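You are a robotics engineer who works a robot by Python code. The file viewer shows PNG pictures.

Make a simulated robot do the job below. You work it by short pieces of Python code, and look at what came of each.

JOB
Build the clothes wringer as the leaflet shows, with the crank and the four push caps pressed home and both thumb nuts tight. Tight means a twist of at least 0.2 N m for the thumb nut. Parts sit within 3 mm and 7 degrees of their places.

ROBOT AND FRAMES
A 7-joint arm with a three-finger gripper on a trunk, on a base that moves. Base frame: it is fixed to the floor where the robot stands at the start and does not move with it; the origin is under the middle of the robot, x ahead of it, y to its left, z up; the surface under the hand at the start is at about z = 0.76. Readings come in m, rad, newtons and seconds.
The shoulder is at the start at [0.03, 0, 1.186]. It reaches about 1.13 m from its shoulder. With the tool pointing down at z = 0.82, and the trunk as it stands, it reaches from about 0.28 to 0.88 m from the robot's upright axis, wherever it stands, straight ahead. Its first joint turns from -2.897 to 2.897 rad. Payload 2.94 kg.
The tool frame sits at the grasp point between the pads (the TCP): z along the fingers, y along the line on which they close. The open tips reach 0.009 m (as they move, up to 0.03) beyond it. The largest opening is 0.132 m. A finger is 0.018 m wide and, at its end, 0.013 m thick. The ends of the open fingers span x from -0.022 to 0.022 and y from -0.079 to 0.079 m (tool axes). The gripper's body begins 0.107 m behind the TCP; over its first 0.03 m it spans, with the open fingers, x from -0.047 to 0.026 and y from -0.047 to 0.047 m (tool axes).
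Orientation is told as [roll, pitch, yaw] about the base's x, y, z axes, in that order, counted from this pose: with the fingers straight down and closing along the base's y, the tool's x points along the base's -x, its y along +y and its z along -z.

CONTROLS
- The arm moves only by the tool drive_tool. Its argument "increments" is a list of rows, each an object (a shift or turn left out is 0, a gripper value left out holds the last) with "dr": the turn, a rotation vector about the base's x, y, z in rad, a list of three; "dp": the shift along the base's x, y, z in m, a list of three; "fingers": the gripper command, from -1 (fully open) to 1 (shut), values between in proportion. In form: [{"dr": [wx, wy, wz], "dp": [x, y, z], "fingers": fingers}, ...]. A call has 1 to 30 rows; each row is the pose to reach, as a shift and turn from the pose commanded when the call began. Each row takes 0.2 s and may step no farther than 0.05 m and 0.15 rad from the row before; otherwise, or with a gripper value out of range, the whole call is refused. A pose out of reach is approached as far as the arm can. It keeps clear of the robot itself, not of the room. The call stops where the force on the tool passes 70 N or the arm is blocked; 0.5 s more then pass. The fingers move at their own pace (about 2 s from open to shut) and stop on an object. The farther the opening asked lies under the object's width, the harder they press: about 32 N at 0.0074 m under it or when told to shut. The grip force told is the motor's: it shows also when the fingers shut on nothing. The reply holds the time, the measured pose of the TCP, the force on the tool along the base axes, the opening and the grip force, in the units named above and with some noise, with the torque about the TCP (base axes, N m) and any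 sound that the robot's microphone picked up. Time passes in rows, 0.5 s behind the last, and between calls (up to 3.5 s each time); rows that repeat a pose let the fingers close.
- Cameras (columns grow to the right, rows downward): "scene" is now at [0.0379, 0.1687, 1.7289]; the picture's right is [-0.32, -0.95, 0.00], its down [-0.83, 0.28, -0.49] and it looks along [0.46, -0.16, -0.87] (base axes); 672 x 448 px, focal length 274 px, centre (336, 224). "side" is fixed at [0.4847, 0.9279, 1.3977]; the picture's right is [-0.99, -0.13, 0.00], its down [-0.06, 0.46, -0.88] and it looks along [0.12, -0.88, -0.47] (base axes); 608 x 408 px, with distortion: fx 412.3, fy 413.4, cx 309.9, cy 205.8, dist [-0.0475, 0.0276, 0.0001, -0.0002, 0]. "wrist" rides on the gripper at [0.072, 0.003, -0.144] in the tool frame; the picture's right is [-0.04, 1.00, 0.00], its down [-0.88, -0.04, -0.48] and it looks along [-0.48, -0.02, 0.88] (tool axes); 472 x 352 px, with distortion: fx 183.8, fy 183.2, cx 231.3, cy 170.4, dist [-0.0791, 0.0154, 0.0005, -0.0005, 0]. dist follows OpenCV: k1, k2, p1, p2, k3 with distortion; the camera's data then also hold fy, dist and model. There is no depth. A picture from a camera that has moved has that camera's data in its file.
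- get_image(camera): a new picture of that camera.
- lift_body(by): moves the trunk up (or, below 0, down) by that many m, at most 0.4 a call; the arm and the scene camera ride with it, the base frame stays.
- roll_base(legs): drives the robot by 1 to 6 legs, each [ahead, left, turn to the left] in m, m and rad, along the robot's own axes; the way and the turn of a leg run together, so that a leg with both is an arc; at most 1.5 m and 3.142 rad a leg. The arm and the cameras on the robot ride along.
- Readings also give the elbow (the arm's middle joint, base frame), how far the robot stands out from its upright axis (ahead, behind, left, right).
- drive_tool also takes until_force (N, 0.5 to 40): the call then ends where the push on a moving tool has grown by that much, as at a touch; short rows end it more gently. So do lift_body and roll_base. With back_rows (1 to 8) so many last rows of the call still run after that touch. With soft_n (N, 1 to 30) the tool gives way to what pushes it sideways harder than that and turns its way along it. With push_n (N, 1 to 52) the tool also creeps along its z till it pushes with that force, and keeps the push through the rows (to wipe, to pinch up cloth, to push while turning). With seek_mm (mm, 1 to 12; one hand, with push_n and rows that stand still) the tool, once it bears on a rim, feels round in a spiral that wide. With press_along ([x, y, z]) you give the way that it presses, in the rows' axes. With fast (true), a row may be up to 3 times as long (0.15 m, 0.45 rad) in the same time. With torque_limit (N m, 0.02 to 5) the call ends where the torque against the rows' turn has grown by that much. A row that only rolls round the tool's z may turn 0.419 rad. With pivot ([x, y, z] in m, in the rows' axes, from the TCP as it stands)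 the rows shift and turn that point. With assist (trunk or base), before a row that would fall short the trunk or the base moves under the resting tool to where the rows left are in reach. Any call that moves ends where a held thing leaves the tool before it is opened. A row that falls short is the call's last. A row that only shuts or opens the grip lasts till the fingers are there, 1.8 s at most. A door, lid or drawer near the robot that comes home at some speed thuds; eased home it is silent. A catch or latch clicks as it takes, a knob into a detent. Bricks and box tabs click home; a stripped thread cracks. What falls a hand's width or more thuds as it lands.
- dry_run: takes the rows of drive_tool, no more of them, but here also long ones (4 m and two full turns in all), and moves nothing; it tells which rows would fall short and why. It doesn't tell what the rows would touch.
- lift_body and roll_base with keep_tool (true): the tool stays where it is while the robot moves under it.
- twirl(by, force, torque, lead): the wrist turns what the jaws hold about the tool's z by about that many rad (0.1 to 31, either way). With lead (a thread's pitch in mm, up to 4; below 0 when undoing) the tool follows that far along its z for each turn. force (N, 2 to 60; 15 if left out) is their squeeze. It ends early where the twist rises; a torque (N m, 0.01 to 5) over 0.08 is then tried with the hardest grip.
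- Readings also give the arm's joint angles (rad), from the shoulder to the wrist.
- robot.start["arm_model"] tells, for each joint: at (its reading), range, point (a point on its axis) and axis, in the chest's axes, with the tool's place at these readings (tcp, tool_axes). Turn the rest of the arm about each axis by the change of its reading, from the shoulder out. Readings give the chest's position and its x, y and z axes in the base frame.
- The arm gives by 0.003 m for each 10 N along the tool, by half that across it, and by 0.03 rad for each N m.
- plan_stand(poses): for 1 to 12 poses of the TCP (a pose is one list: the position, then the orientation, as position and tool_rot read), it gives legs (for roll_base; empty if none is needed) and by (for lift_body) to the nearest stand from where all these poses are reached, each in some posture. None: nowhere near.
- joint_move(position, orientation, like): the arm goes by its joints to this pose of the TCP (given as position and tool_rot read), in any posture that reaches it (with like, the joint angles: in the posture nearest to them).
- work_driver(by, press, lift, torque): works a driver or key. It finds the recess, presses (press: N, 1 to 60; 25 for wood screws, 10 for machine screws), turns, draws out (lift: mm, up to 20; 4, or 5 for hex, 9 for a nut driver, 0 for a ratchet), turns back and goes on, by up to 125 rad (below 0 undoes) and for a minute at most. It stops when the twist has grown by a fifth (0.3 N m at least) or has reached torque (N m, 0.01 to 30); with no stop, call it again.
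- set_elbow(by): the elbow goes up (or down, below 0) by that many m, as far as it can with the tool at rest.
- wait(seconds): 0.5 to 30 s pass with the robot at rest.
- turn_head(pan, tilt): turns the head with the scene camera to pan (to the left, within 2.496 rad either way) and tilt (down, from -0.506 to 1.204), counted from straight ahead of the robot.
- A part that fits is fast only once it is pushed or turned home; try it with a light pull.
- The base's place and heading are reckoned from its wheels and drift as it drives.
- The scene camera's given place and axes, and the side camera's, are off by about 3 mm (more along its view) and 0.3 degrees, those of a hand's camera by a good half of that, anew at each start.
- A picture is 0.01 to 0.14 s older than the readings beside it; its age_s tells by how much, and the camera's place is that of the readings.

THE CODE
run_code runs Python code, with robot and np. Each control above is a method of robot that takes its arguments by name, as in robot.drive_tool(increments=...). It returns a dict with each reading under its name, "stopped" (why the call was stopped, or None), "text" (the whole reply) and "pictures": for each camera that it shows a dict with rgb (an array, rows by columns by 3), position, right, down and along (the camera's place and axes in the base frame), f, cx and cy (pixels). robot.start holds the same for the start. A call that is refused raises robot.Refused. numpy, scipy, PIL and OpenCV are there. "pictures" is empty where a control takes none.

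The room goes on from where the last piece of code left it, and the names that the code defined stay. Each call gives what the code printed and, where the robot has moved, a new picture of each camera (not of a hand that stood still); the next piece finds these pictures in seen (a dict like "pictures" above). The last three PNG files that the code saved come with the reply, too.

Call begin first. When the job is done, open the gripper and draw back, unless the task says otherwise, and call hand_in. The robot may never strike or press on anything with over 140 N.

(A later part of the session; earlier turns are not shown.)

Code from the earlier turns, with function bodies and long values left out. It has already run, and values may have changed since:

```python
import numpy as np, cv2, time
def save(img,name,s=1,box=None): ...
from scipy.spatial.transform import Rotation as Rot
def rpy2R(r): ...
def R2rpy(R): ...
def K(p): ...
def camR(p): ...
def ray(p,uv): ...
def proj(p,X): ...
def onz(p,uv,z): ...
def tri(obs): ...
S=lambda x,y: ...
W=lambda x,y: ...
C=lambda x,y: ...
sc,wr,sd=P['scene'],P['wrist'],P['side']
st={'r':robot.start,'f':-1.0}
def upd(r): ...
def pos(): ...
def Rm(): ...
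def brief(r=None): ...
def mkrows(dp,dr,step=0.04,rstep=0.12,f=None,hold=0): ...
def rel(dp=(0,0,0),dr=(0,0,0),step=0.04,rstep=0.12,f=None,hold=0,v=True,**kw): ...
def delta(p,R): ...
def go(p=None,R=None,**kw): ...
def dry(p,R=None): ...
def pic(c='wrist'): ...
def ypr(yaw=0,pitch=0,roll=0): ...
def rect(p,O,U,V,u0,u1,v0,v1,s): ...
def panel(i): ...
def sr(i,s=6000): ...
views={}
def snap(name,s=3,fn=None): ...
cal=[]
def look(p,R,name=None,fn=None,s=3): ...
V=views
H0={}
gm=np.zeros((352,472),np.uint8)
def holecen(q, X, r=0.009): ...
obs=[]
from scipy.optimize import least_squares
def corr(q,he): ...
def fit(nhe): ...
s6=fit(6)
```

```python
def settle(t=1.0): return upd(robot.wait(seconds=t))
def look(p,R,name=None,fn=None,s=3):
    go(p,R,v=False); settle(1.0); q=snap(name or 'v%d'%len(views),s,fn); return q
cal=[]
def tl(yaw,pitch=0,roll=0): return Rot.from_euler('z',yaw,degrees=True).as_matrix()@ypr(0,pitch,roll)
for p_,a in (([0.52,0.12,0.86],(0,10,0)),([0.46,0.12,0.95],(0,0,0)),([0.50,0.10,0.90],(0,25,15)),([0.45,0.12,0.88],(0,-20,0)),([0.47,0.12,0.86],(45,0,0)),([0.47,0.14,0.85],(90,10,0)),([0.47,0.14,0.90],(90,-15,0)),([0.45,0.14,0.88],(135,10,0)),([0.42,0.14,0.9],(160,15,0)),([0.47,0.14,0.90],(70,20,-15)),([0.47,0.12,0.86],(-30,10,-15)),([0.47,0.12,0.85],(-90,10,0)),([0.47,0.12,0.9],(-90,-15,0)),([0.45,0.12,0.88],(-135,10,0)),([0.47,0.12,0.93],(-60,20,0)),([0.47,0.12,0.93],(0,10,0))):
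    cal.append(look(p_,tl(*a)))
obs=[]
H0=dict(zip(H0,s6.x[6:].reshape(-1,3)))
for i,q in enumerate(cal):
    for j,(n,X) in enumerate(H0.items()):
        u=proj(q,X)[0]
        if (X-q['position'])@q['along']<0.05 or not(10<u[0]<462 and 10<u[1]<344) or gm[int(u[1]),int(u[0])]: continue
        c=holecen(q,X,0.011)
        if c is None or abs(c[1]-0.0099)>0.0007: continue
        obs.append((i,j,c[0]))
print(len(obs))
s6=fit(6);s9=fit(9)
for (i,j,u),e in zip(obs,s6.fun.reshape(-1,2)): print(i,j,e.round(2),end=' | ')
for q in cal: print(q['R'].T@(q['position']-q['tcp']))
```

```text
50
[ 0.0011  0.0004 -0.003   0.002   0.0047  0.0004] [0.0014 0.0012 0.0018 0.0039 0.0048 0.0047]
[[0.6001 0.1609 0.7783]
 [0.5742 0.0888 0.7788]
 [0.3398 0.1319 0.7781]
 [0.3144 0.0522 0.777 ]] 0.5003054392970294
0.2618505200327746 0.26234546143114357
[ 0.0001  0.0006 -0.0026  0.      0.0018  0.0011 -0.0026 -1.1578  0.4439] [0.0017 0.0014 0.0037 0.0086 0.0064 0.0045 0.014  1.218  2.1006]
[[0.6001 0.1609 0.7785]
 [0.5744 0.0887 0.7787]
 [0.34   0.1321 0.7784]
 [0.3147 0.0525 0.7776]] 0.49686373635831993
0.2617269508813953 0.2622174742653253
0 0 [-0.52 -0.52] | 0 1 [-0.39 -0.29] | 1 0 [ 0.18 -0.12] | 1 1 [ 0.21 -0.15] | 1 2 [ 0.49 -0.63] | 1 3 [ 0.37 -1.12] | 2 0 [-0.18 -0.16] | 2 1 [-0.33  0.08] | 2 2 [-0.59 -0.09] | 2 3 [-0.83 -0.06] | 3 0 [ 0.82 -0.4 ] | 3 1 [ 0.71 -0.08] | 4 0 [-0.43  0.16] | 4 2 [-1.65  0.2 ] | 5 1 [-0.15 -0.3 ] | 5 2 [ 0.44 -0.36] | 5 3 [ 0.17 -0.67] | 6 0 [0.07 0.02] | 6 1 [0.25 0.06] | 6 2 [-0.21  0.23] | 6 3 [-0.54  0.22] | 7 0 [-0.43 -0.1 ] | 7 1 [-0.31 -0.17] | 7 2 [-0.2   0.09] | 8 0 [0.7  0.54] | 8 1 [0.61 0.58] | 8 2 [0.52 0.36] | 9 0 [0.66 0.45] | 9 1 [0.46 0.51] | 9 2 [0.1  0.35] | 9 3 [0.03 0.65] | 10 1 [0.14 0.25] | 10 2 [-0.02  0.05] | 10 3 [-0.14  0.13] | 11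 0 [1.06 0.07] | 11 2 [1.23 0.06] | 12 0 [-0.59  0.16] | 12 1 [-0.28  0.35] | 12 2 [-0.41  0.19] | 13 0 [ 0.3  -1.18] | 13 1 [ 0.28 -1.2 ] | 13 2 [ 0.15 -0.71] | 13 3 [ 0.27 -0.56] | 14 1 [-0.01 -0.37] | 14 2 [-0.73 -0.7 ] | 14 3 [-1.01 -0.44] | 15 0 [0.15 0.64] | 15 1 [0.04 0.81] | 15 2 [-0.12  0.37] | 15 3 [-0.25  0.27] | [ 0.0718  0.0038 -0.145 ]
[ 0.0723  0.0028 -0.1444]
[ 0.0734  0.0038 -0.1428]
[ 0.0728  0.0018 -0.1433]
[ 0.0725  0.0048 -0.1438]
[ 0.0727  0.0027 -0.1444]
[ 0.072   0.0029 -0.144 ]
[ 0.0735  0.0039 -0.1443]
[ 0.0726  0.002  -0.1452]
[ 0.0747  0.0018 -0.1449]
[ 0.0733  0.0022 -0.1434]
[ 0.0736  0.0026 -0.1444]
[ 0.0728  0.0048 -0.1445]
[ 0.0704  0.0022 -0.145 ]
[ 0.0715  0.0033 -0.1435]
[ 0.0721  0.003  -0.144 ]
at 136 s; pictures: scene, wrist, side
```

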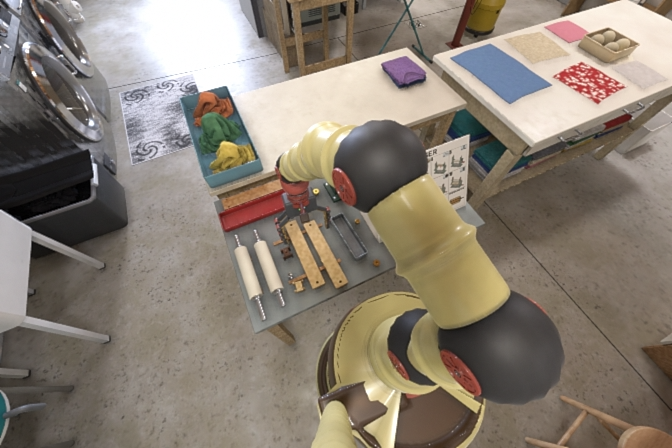

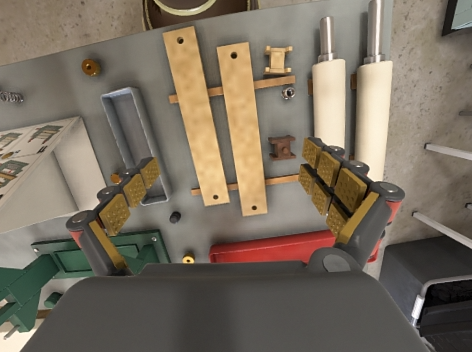

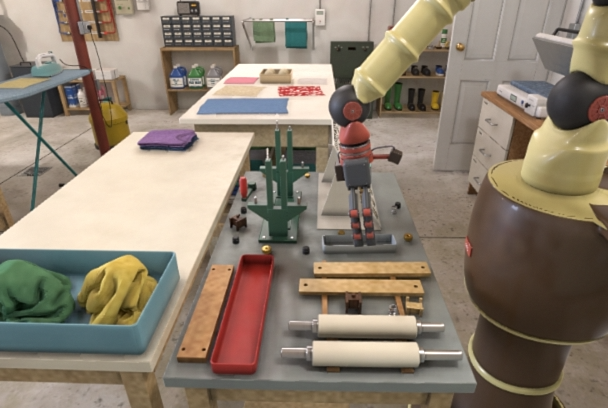

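```python
cal0=cal
tc=np.mean([q['R'].T@(q['position']-q['tcp']) for q in cal0],0)
Rc=Rot.from_matrix([q['R'].T@camR(q) for q in cal0]).mean().as_matrix()
print(tc,Rc)
def blend(q,wp,wr):
    q=dict(q); p2=q['tcp']+q['R']@tc; R2=q['R']@Rc; R1=camR(q)
    q['position']=(1-wp)*np.array(q['position'])+wp*p2
    R=Rot.from_rotvec(wr*Rot.from_matrix(R2@R1.T).as_rotvec()).as_matrix()@R1
    q['right'],q['down'],q['along']=R.T
    return q
for wp,wr in ((1,1),(0.5,0.5),(1,0),(0,1)):
    cal=[blend(q,wp,wr) for q in cal0]; print(wp,wr); s=fit(6)
cal=cal0
for q in cal0: print(q['position']-q['tcp']-q['R']@tc, Rot.from_matrix(camR(q)@(q['R']@Rc).T).as_rotvec())
```

```text
[ 0.0726  0.003  -0.1442] [[-0.0433 -0.8789 -0.475 ]
 [ 0.9991 -0.0383 -0.0201]
 [-0.0005 -0.4754  0.8798]]
1 1
[ 0.002  -0.0019  0.0016 -0.0018  0.0027 -0.0028] [0.0008 0.0008 0.0012 0.0025 0.0026 0.0038]
[[0.5972 0.1604 0.7788]
 [0.5726 0.0896 0.7781]
 [0.3417 0.1316 0.7769]
 [0.3172 0.0533 0.7763]] 0.38342057460387313
0.2571435276011381 0.257985117008005
0.5 0.5
[ 0.0015 -0.0008 -0.0002  0.0005  0.0036  0.0002] [0.0007 0.0006 0.0009 0.0018 0.0022 0.0023]
[[0.5984 0.1603 0.7787]
 [0.5729 0.0891 0.7788]
 [0.3412 0.1319 0.7779]
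 [0.3161 0.0531 0.777 ]] 0.2960236365296839
0.25875797957252705 0.25933862199526
1 0
[ 0.0017 -0.002   0.0009 -0.0024  0.0032 -0.001 ] [0.001  0.0009 0.0015 0.0031 0.003  0.004 ]
[[0.5977 0.1603 0.7785]
 [0.5728 0.0893 0.7781]
 [0.3415 0.1318 0.7769]
 [0.3165 0.0532 0.7755]] 0.45014621384200926
0.25785158314954554 0.258895752110409
0 1
[ 0.0015  0.0005 -0.0018  0.0026  0.004  -0.0027] [0.0013 0.0011 0.0017 0.0034 0.0045 0.0045]
[[0.599  0.161  0.7792]
 [0.5737 0.0892 0.7791]
 [0.3408 0.1316 0.7792]
 [0.3161 0.0524 0.7788]] 0.4800224890047979
0.25984517594570766 0.2601842343673358
[0.0009 0.0008 0.0007] [-0.0001 -0.0004  0.0009]
[ 0.0003 -0.0003  0.0002] [-0.0017 -0.0005  0.0018]
[-0.0012  0.0011 -0.0007] [-0.0001 -0.002   0.0006]
[ 0.0002 -0.0012 -0.0009] [ 0.0005 -0.0003  0.0004]
[-0.0012  0.0014 -0.0004] [-0.0009  0.0008 -0.0005]
[ 0.0004 -0.0001  0.0003] [ 0.0003 -0.0005 -0.0014]
[0.0001 0.0006 0.    ] [ 0.0014 -0.0007  0.0019]
[-0.0001 -0.0012  0.0003] [ 0.0004  0.0022 -0.0006]
[0.0001 0.0011 0.0009] [ 0.0003 -0.0011  0.0011]
[ 0.0004 -0.0018  0.0016] [-0.0006 -0.0008 -0.0011]
[-0.0012 -0.0005 -0.0004] [ 0.0015  0.0004 -0.0007]
[-0.0005  0.0009  0.0004] [-0.0015  0.0022 -0.0011]
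[0.0018 0.0002 0.0002] [0.0008 0.0006 0.001 ]
[-0.0022 -0.0011  0.0004] [ 0.0004 -0.0015 -0.0001]
[ 0.0006 -0.0006 -0.001 ] [ 0.0007 -0.0002 -0.0009]
[ 0.0005  0.     -0.0003] [ 0.0014  0.0014 -0.0023]
at 136 s; pictures: none, as the robot has not moved
```

```python
cal=[blend(q,.5,.5) for q in cal0]; s=fit(6); HE=s.x[:6].copy()
def snap(name=None,s=3,fn=None):
    raw=pic(); raw['tcp']=pos(); raw['R']=Rm(); raw['w']=st['r']['gripper_width']
    b=blend(raw,.5,.5)
    p=corr(b,HE); p['raw']=raw; p['b']=b
    p['R']=camR(b)@Rc.T; p['tcp']=b['position']-p['R']@tc
    views[name or 'v%d'%len(views)]=p; st['q']=p
    if fn: save(p['rgb'][::-1,::-1].copy(),fn,s)
    return p
go([0.50,0.10,1.12],tl(5,10),v=False)
look([0.70,0.02,1.08],tl(5,10),'g1','a.png')
look([0.76,-0.06,1.08],tl(5,20),'g2')
look([0.72,-0.19,1.08],tl(5,10),'g3')
look([0.73,-0.19,0.98],tl(5,10),'g4','b.png')
look([0.72,-0.19,1.08],tl(5,10),'g5')
look([0.78,-0.32,1.08],tl(5,20),'g6')
look([0.74,-0.42,1.08],tl(5,15),'g7')
look([0.76,-0.45,0.96],tl(5,15),'g8','c.png')
print(st['r']['text'])
```

```text
[ 0.0015 -0.0008 -0.0002  0.0005  0.0036  0.0002] [0.0007 0.0006 0.0009 0.0018 0.0022 0.0023]
[[0.5984 0.1603 0.7787]
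 [0.5729 0.0891 0.7788]
 [0.3412 0.1319 0.7779]
 [0.3161 0.0531 0.777 ]] 0.2960236365296839
0.25875797957252705 0.25933862199526
clock: 158.1
position: [0.757, -0.3336, 1.0631]
tool_rot: [-0.001, 0.283, 0.086]
wrist_force: [0.0, 0.0, 0.2]
mean force: [-0.15, 0.19, 0.3]
wrist_torque: [0.02, 0.01, 0.0]
gripper_width: 0.132
gripper_force: 0.0
joint angles: [0.389, 1.421, -0.129, 0.197, -0.134, 1.897, -0.504]
elbow: [0.4437, -0.1694, 1.2515]
trunk travel left (down, up): [-0.258, 0.282]
robot x, y, heading: [0.0002, 0.0, 0.002]
stands out: [0.891, 0.27, 0.271, 0.42]
chest position: [0.0072, -0.0019, 1.1957]
chest axes: [[1.0, 0.0, -0.0071], [0.0, 1.0, 0.0018], [0.0071, -0.0018, 1.0]]
head pan, tilt: [-0.33, 1.059]
at 158 s; pictures: scene, wrist, side, a.png, b.png, c.png
```

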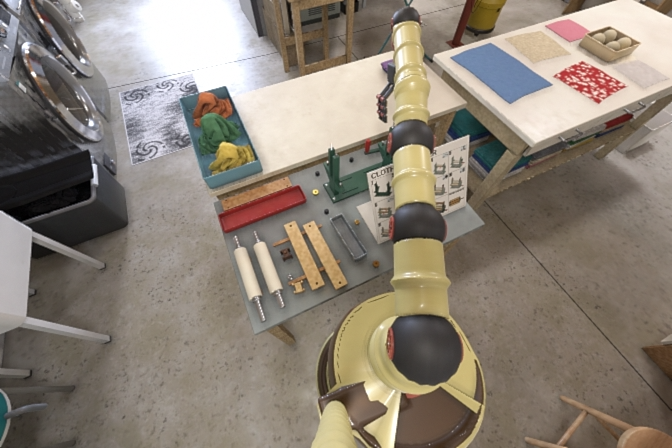

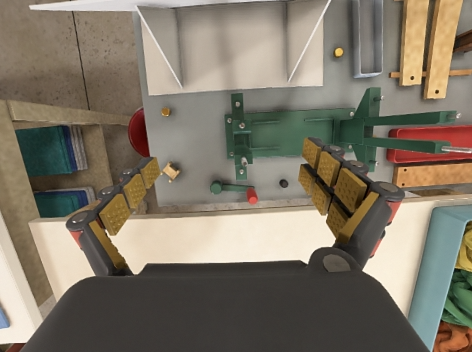

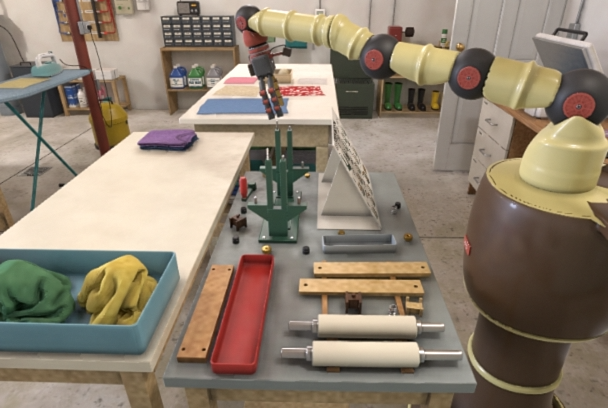

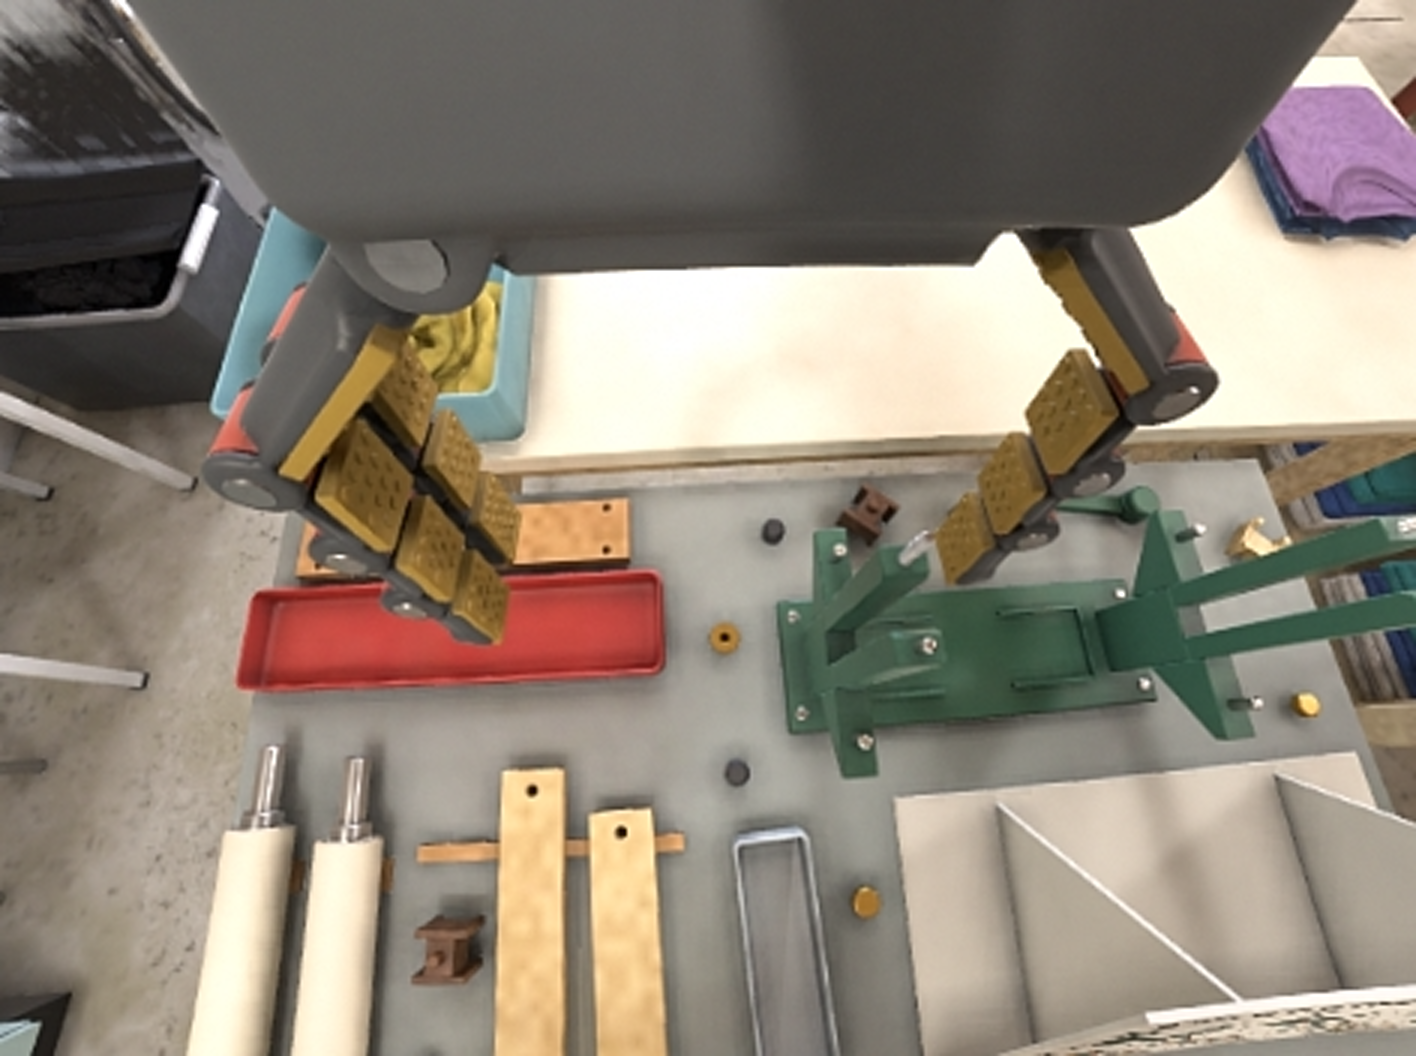

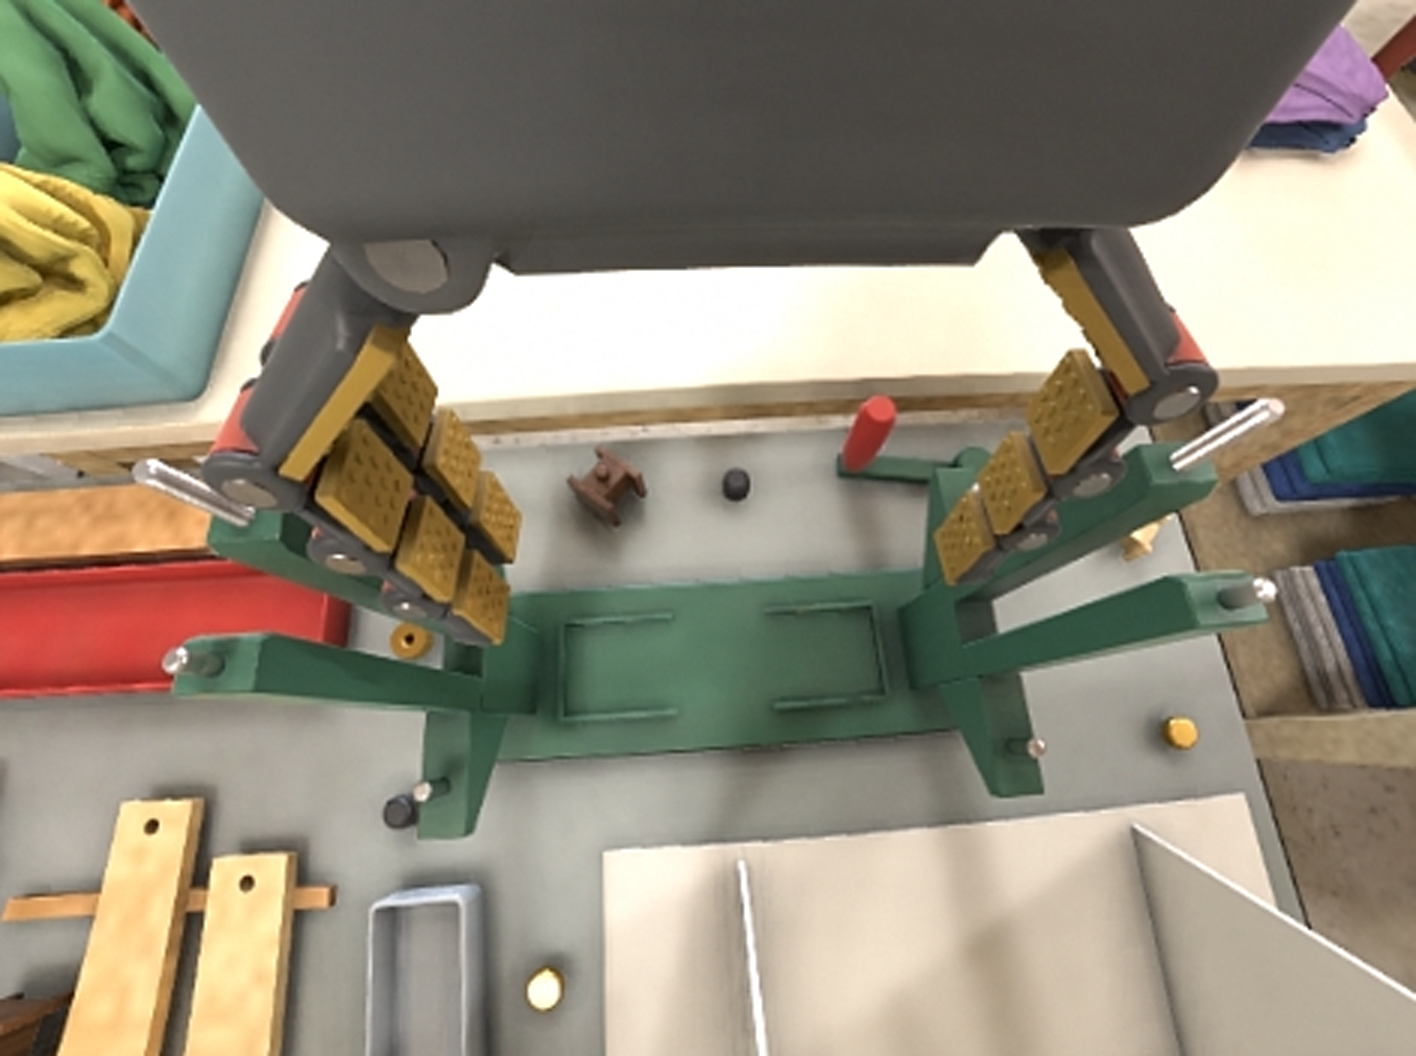

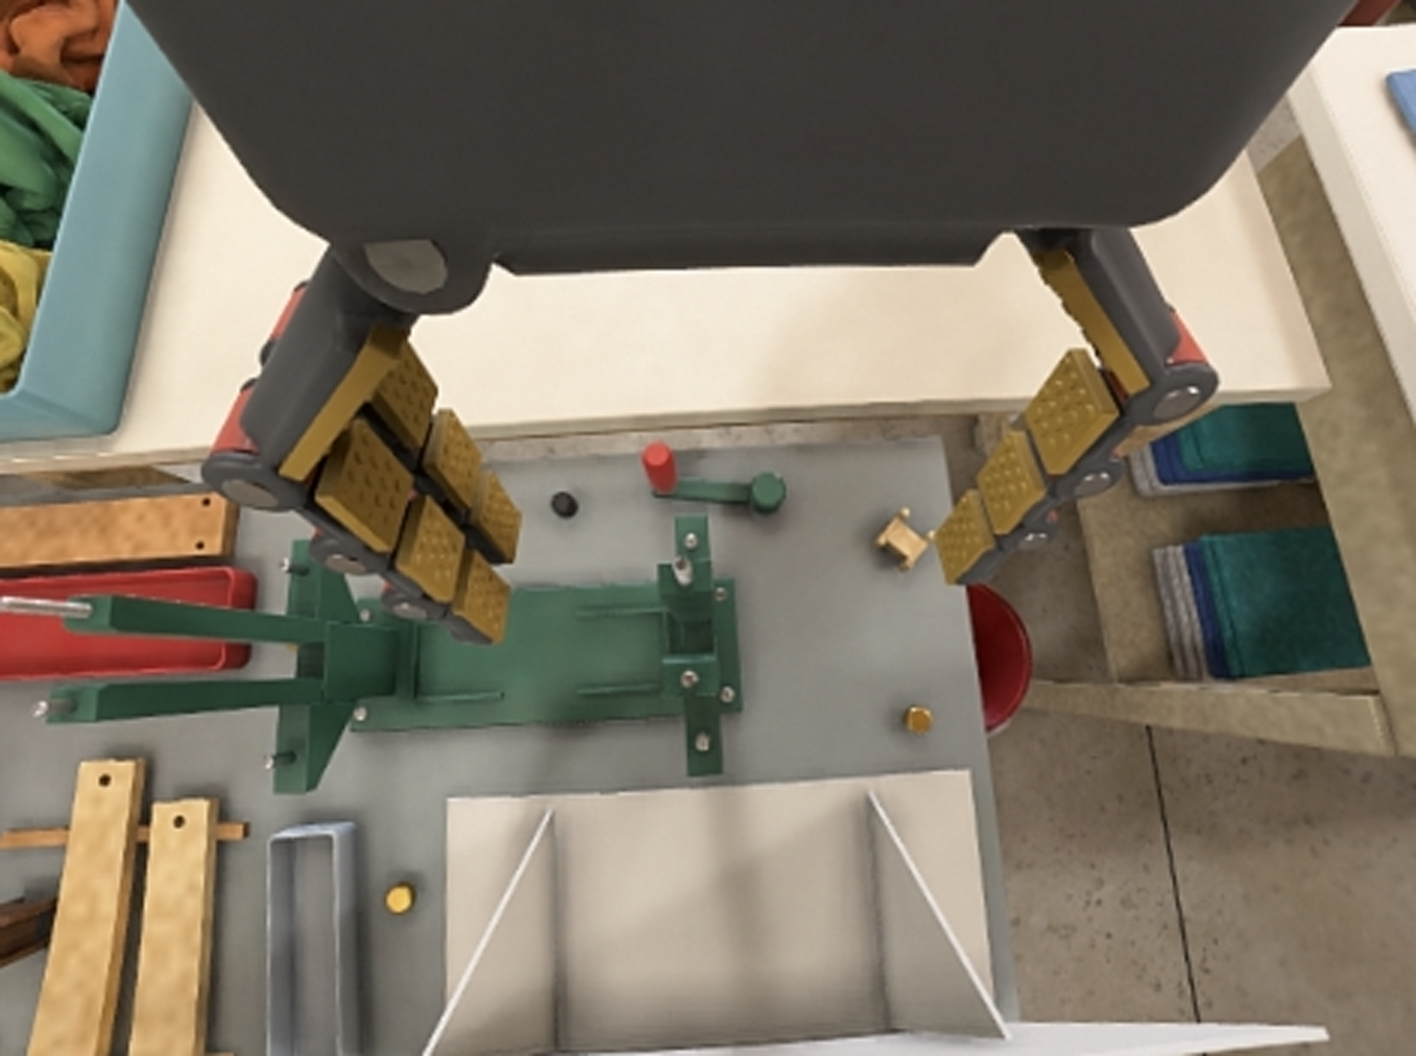

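```python
def go(p=None,R=None,check=True,**kw):
    dp,dr=delta(p,R)
    if check and (np.linalg.norm(dp)>0.02 or np.linalg.norm(dr)>0.1):
        t=robot.dry_run(increments=mkrows(dp,dr,0.06,0.15))['text']
        if 'every row is in reach' not in t: raise RuntimeError('dry: '+t)
    r=rel(dp,dr,**kw)
    if r['stopped']: raise RuntimeError('stopped: '+str(r['stopped']))
    dp,dr=delta(p,R)
    if np.linalg.norm(dp)>0.008 or np.linalg.norm(dr)>0.04: brief(); raise RuntimeError('short %s %s'%(dp,dr))
    return r
go([0.72,-0.32,1.11],tl(5,8))
go([0.55,-0.05,1.15],tl(5,0))
upd(robot.turn_head(pan=-1.5,tilt=1.15)); q=pic('scene'); save(q['rgb'],'a.png',2); qq=q
upd(robot.turn_head(pan=-0.33,tilt=1.059))
print(onz(sc,(565,398),0.45),onz(sc,(425,272),0))
```

```text
p [ 0.7126 -0.3171  1.1135] rpy [-0.001  0.133  0.087] F [-0.4, 0.5, 0.5] T [-0.01, 0.04, -0.01] w 0.132 0.0 stop: None ["joints allow a turn about the tool's z of: [3.491, -2.443]"]
p [ 0.7126 -0.3171  1.1135] rpy [-0.001  0.133  0.087] F [-0.4, 0.5, 0.5] T [-0.01, 0.04, -0.01] w 0.132 0.0 stop: None ["joints allow a turn about the tool's z of: [3.491, -2.443]"]
Traceback (most recent call last):
  File "code15", line 12, in <module>
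    go([0.72,-0.32,1.11],tl(5,8))
    ~~^^^^^^^^^^^^^^^^^^^^^^^^^^^
  File "code15", line 10, in go
    if np.linalg.norm(dp)>0.008 or np.linalg.norm(dr)>0.04: brief(); raise RuntimeError('short %s %s'%(dp,dr))
                                                                     ^^^^^^^^^^^^^^^^^^^^^^^^^^^^^^^^^^^^^^^^^
RuntimeError: short [ 0.0074 -0.0029 -0.0035] [0.0004 0.0067 0.0001]
at 160 s; pictures: scene, wrist, side
```

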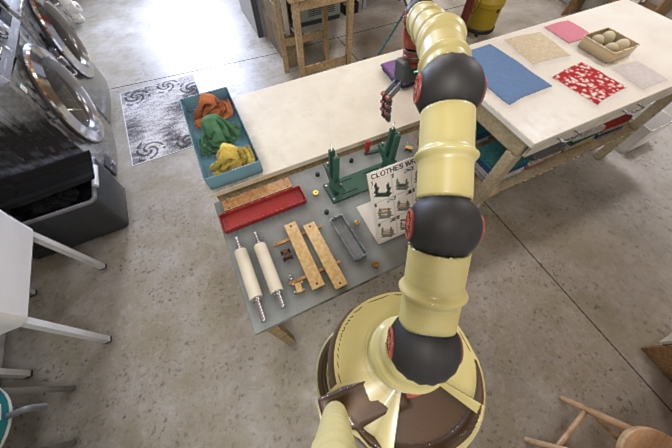

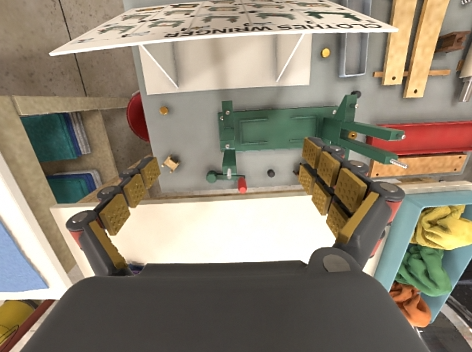

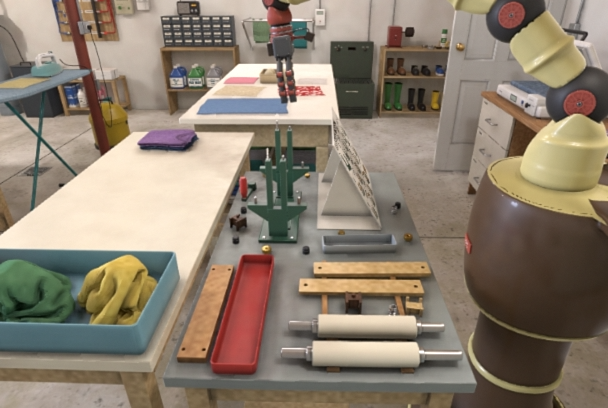

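```python
go([0.55,-0.05,1.15],tl(5,0))
upd(robot.turn_head(pan=-1.5,tilt=1.15)); q=pic('scene'); save(q['rgb'],'a.png',2); qq=q
upd(robot.turn_head(pan=-0.33,tilt=1.059))
print(onz(sc,(565,398),0.45),onz(sc,(425,272),0))
print(st['r']['text'])
```

```text
p [ 0.5509 -0.0534  1.1477] rpy [-0.003  0.006  0.089] F [0.5, 0.8, -0.3] T [0.02, 0.01, 0.01] w 0.132 0.0 stop: None ["joints allow a turn about the tool's z of: [3.142, -2.793]"]
[-0.3272 -0.6649  0.45  ] [ 0.4152 -0.5828  0.    ]
clock: 166.6
position: [0.5504, -0.0535, 1.1495]
tool_rot: [-0.003, 0.004, 0.089]
wrist_force: [-0.1, -0.4, 0.1]
wrist_torque: [0.01, 0.0, 0.01]
gripper_width: 0.132
gripper_force: 0.1
joint angles: [0.101, 0.045, 0.419, 1.672, -0.003, 1.004, -0.188]
elbow: [0.1765, -0.0153, 1.6046]
trunk travel left (down, up): [-0.265, 0.275]
robot x, y, heading: [0.0002, 0.0, 0.002]
stands out: [0.604, 0.27, 0.275, 0.27]
chest position: [0.0047, 0.0009, 1.2002]
chest axes: [[1.0, 0.0, -0.0039], [0.0, 1.0, -0.0006], [0.0039, 0.0006, 1.0]]
head pan, tilt: [-0.332, 1.061]
at 167 s; pictures: scene, wrist, side, a.png
```

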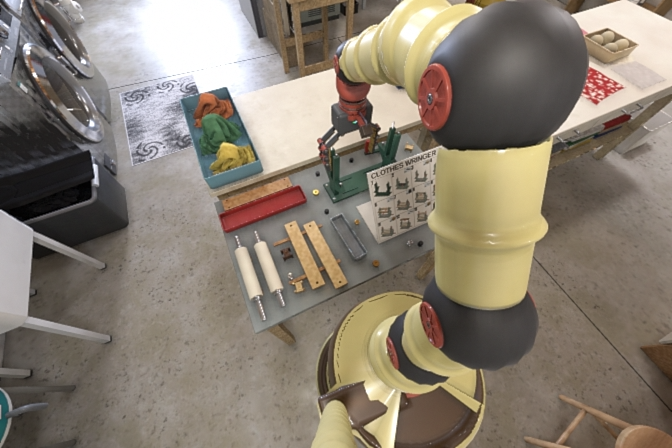

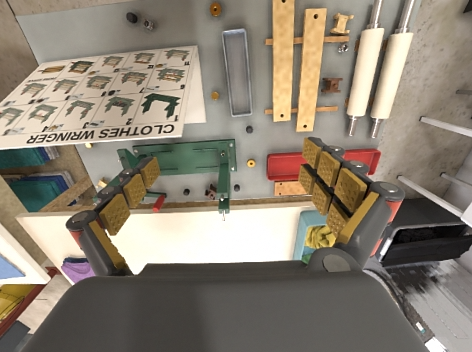

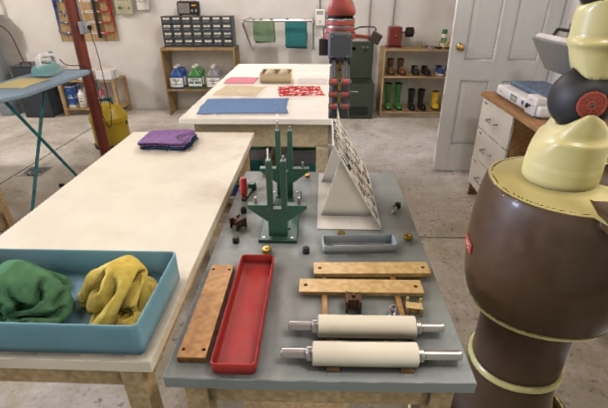

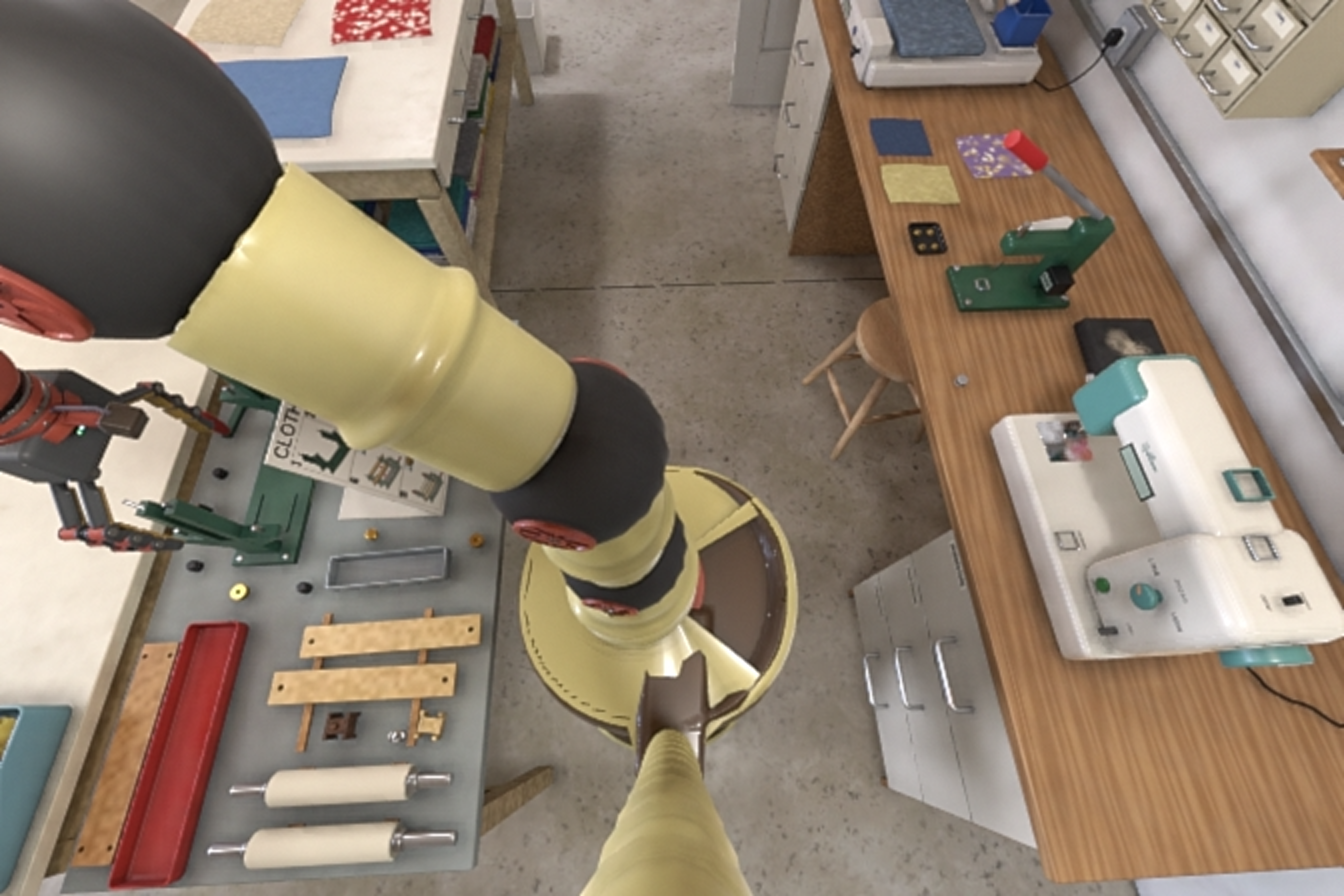

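```python
for uv in ((466,240),(466,270),(475,295)):
    o,v=ray(sd,uv); t=-(o[:2]@v[:2])/(v[:2]@v[:2]); X=o+t*v; print(X,np.linalg.norm(X[:2]))
print(onz(qq,(835/2,457/2),0),onz(qq,(805/2,380/2),0))
go([0.50,0.05,1.17],tl(5,0))
r=upd(robot.roll_base(legs=[[0.035,-0.28,0]])); print(r['text'])
```

```text
[ 0.1895 -0.0568  0.7984] 0.19784506548277037
[ 0.1729 -0.0549  0.7015] 0.1814418385520063
[ 0.1347 -0.0483  0.6212] 0.1431175211559968
[-0.5362 -0.651   0.    ] [-0.4415 -0.9538  0.    ]
p [0.5015 0.0527 1.1703] rpy [-0.002 -0.004  0.09 ] F [0.3, 0.1, 0.5] T [-0.01, -0.03, 0.02] w 0.132 0.0 stop: None ["joints allow a turn about the tool's z of: [2.967, -2.967]"]
clock: 170.8
position: [0.5378, -0.2272, 1.1697]
tool_rot: [-0.002, -0.004, 0.088]
wrist_force: [0.1, 0.6, -0.3]
wrist_torque: [0.04, 0.03, -0.04]
gripper_width: 0.132
gripper_force: 0.1
joint angles: [-0.11, -0.082, 0.422, 1.782, -0.002, 1.012, 0.023]
elbow: [0.16, -0.2652, 1.6236]
trunk travel left (down, up): [-0.265, 0.275]
robot x, y, heading: [0.035, -0.2796, -0.002]
stands out: [0.554, 0.272, 0.276, 0.27]
chest position: [0.0383, -0.2779, 1.1997]
chest axes: [[1.0, -0.0011, -0.0035], [0.0011, 1.0, -0.0008], [0.0035, 0.0008, 1.0]]
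head pan, tilt: [-0.332, 1.061]
at 171 s; pictures: scene, wrist, side
```

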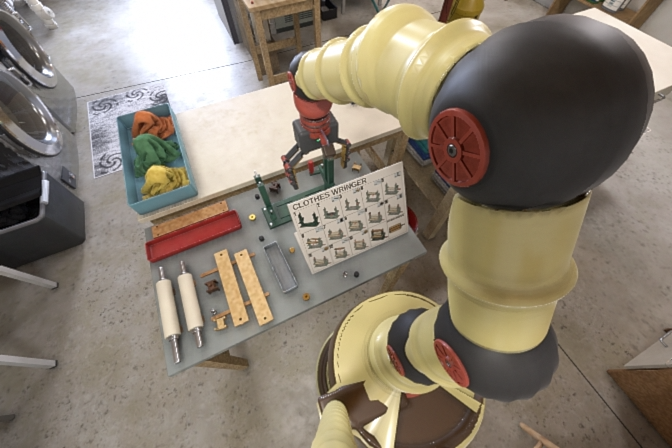

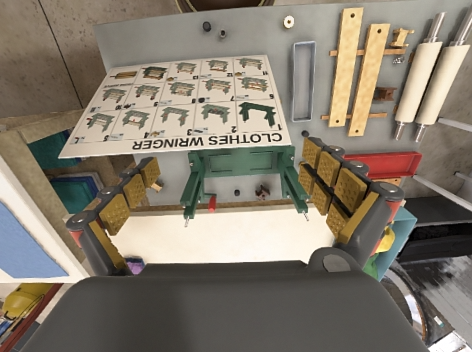

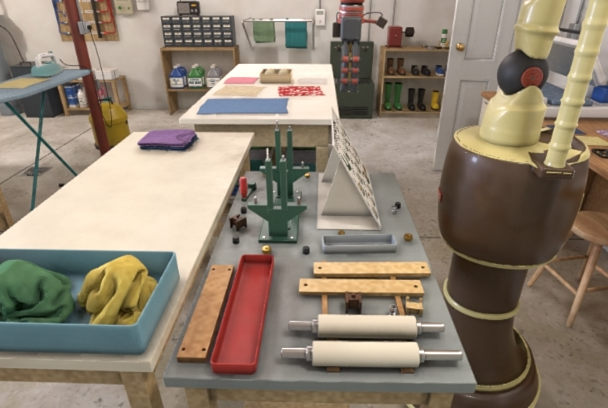

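```python
r=upd(robot.roll_base(legs=[[0.025,0,0]])); brief()
old=dict(views); views.clear(); V=views
look([0.68,-0.06,1.10],tl(5,0),'g0')
look([0.74,0.0,1.08],tl(5,10),'g1')
look([0.76,-0.08,1.08],tl(5,20),'g2')
look([0.72,-0.19,1.08],tl(5,10),'g3')
look([0.73,-0.19,0.98],tl(5,10),'g4')
look([0.73,-0.19,0.93],tl(5,0),'g4b','a.png')
look([0.74,-0.19,1.08],tl(5,20),'g5')
look([0.78,-0.30,1.08],tl(5,20),'g6')
look([0.70,-0.33,1.10],tl(5,0),'g6b')
look([0.77,-0.46,1.08],tl(5,15),'g7')
look([0.77,-0.46,0.96],tl(5,10),'g8','b.png')
look([0.78,-0.47,0.88],tl(5,0),'g9','c.png')
print(st['r']['text'])
```

```text
p [ 0.5618 -0.2262  1.1698] rpy [-0.002 -0.004  0.088] F [0.1, -0.6, 0.6] T [0.03, -0.03, 0.0] w 0.132 0.0 stop: None []
clock: 202.9
position: [0.7811, -0.47, 0.8808]
tool_rot: [0.003, 0.001, 0.084]
wrist_force: [-0.4, 1.0, -0.6]
mean force: [0.06, -0.31, 0.07]
wrist_torque: [-0.01, 0.01, 0.01]
gripper_width: 0.132
gripper_force: 0.0
joint angles: [0.272, 0.775, 0.44, 1.11, 0.003, 0.81, -0.36]
elbow: [0.4567, -0.3818, 1.4065]
trunk travel left (down, up): [-0.271, 0.269]
robot x, y, heading: [0.0612, -0.2784, -0.003]
stands out: [0.782, 0.289, 0.273, 0.279]
chest position: [0.0684, -0.28, 1.2064]
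chest axes: [[1.0, -0.0009, -0.0063], [0.0009, 1.0, 0.0007], [0.0063, -0.0007, 1.0]]
head pan, tilt: [-0.332, 1.061]
at 203 s; pictures: scene, wrist, side, a.png, b.png, c.png
```

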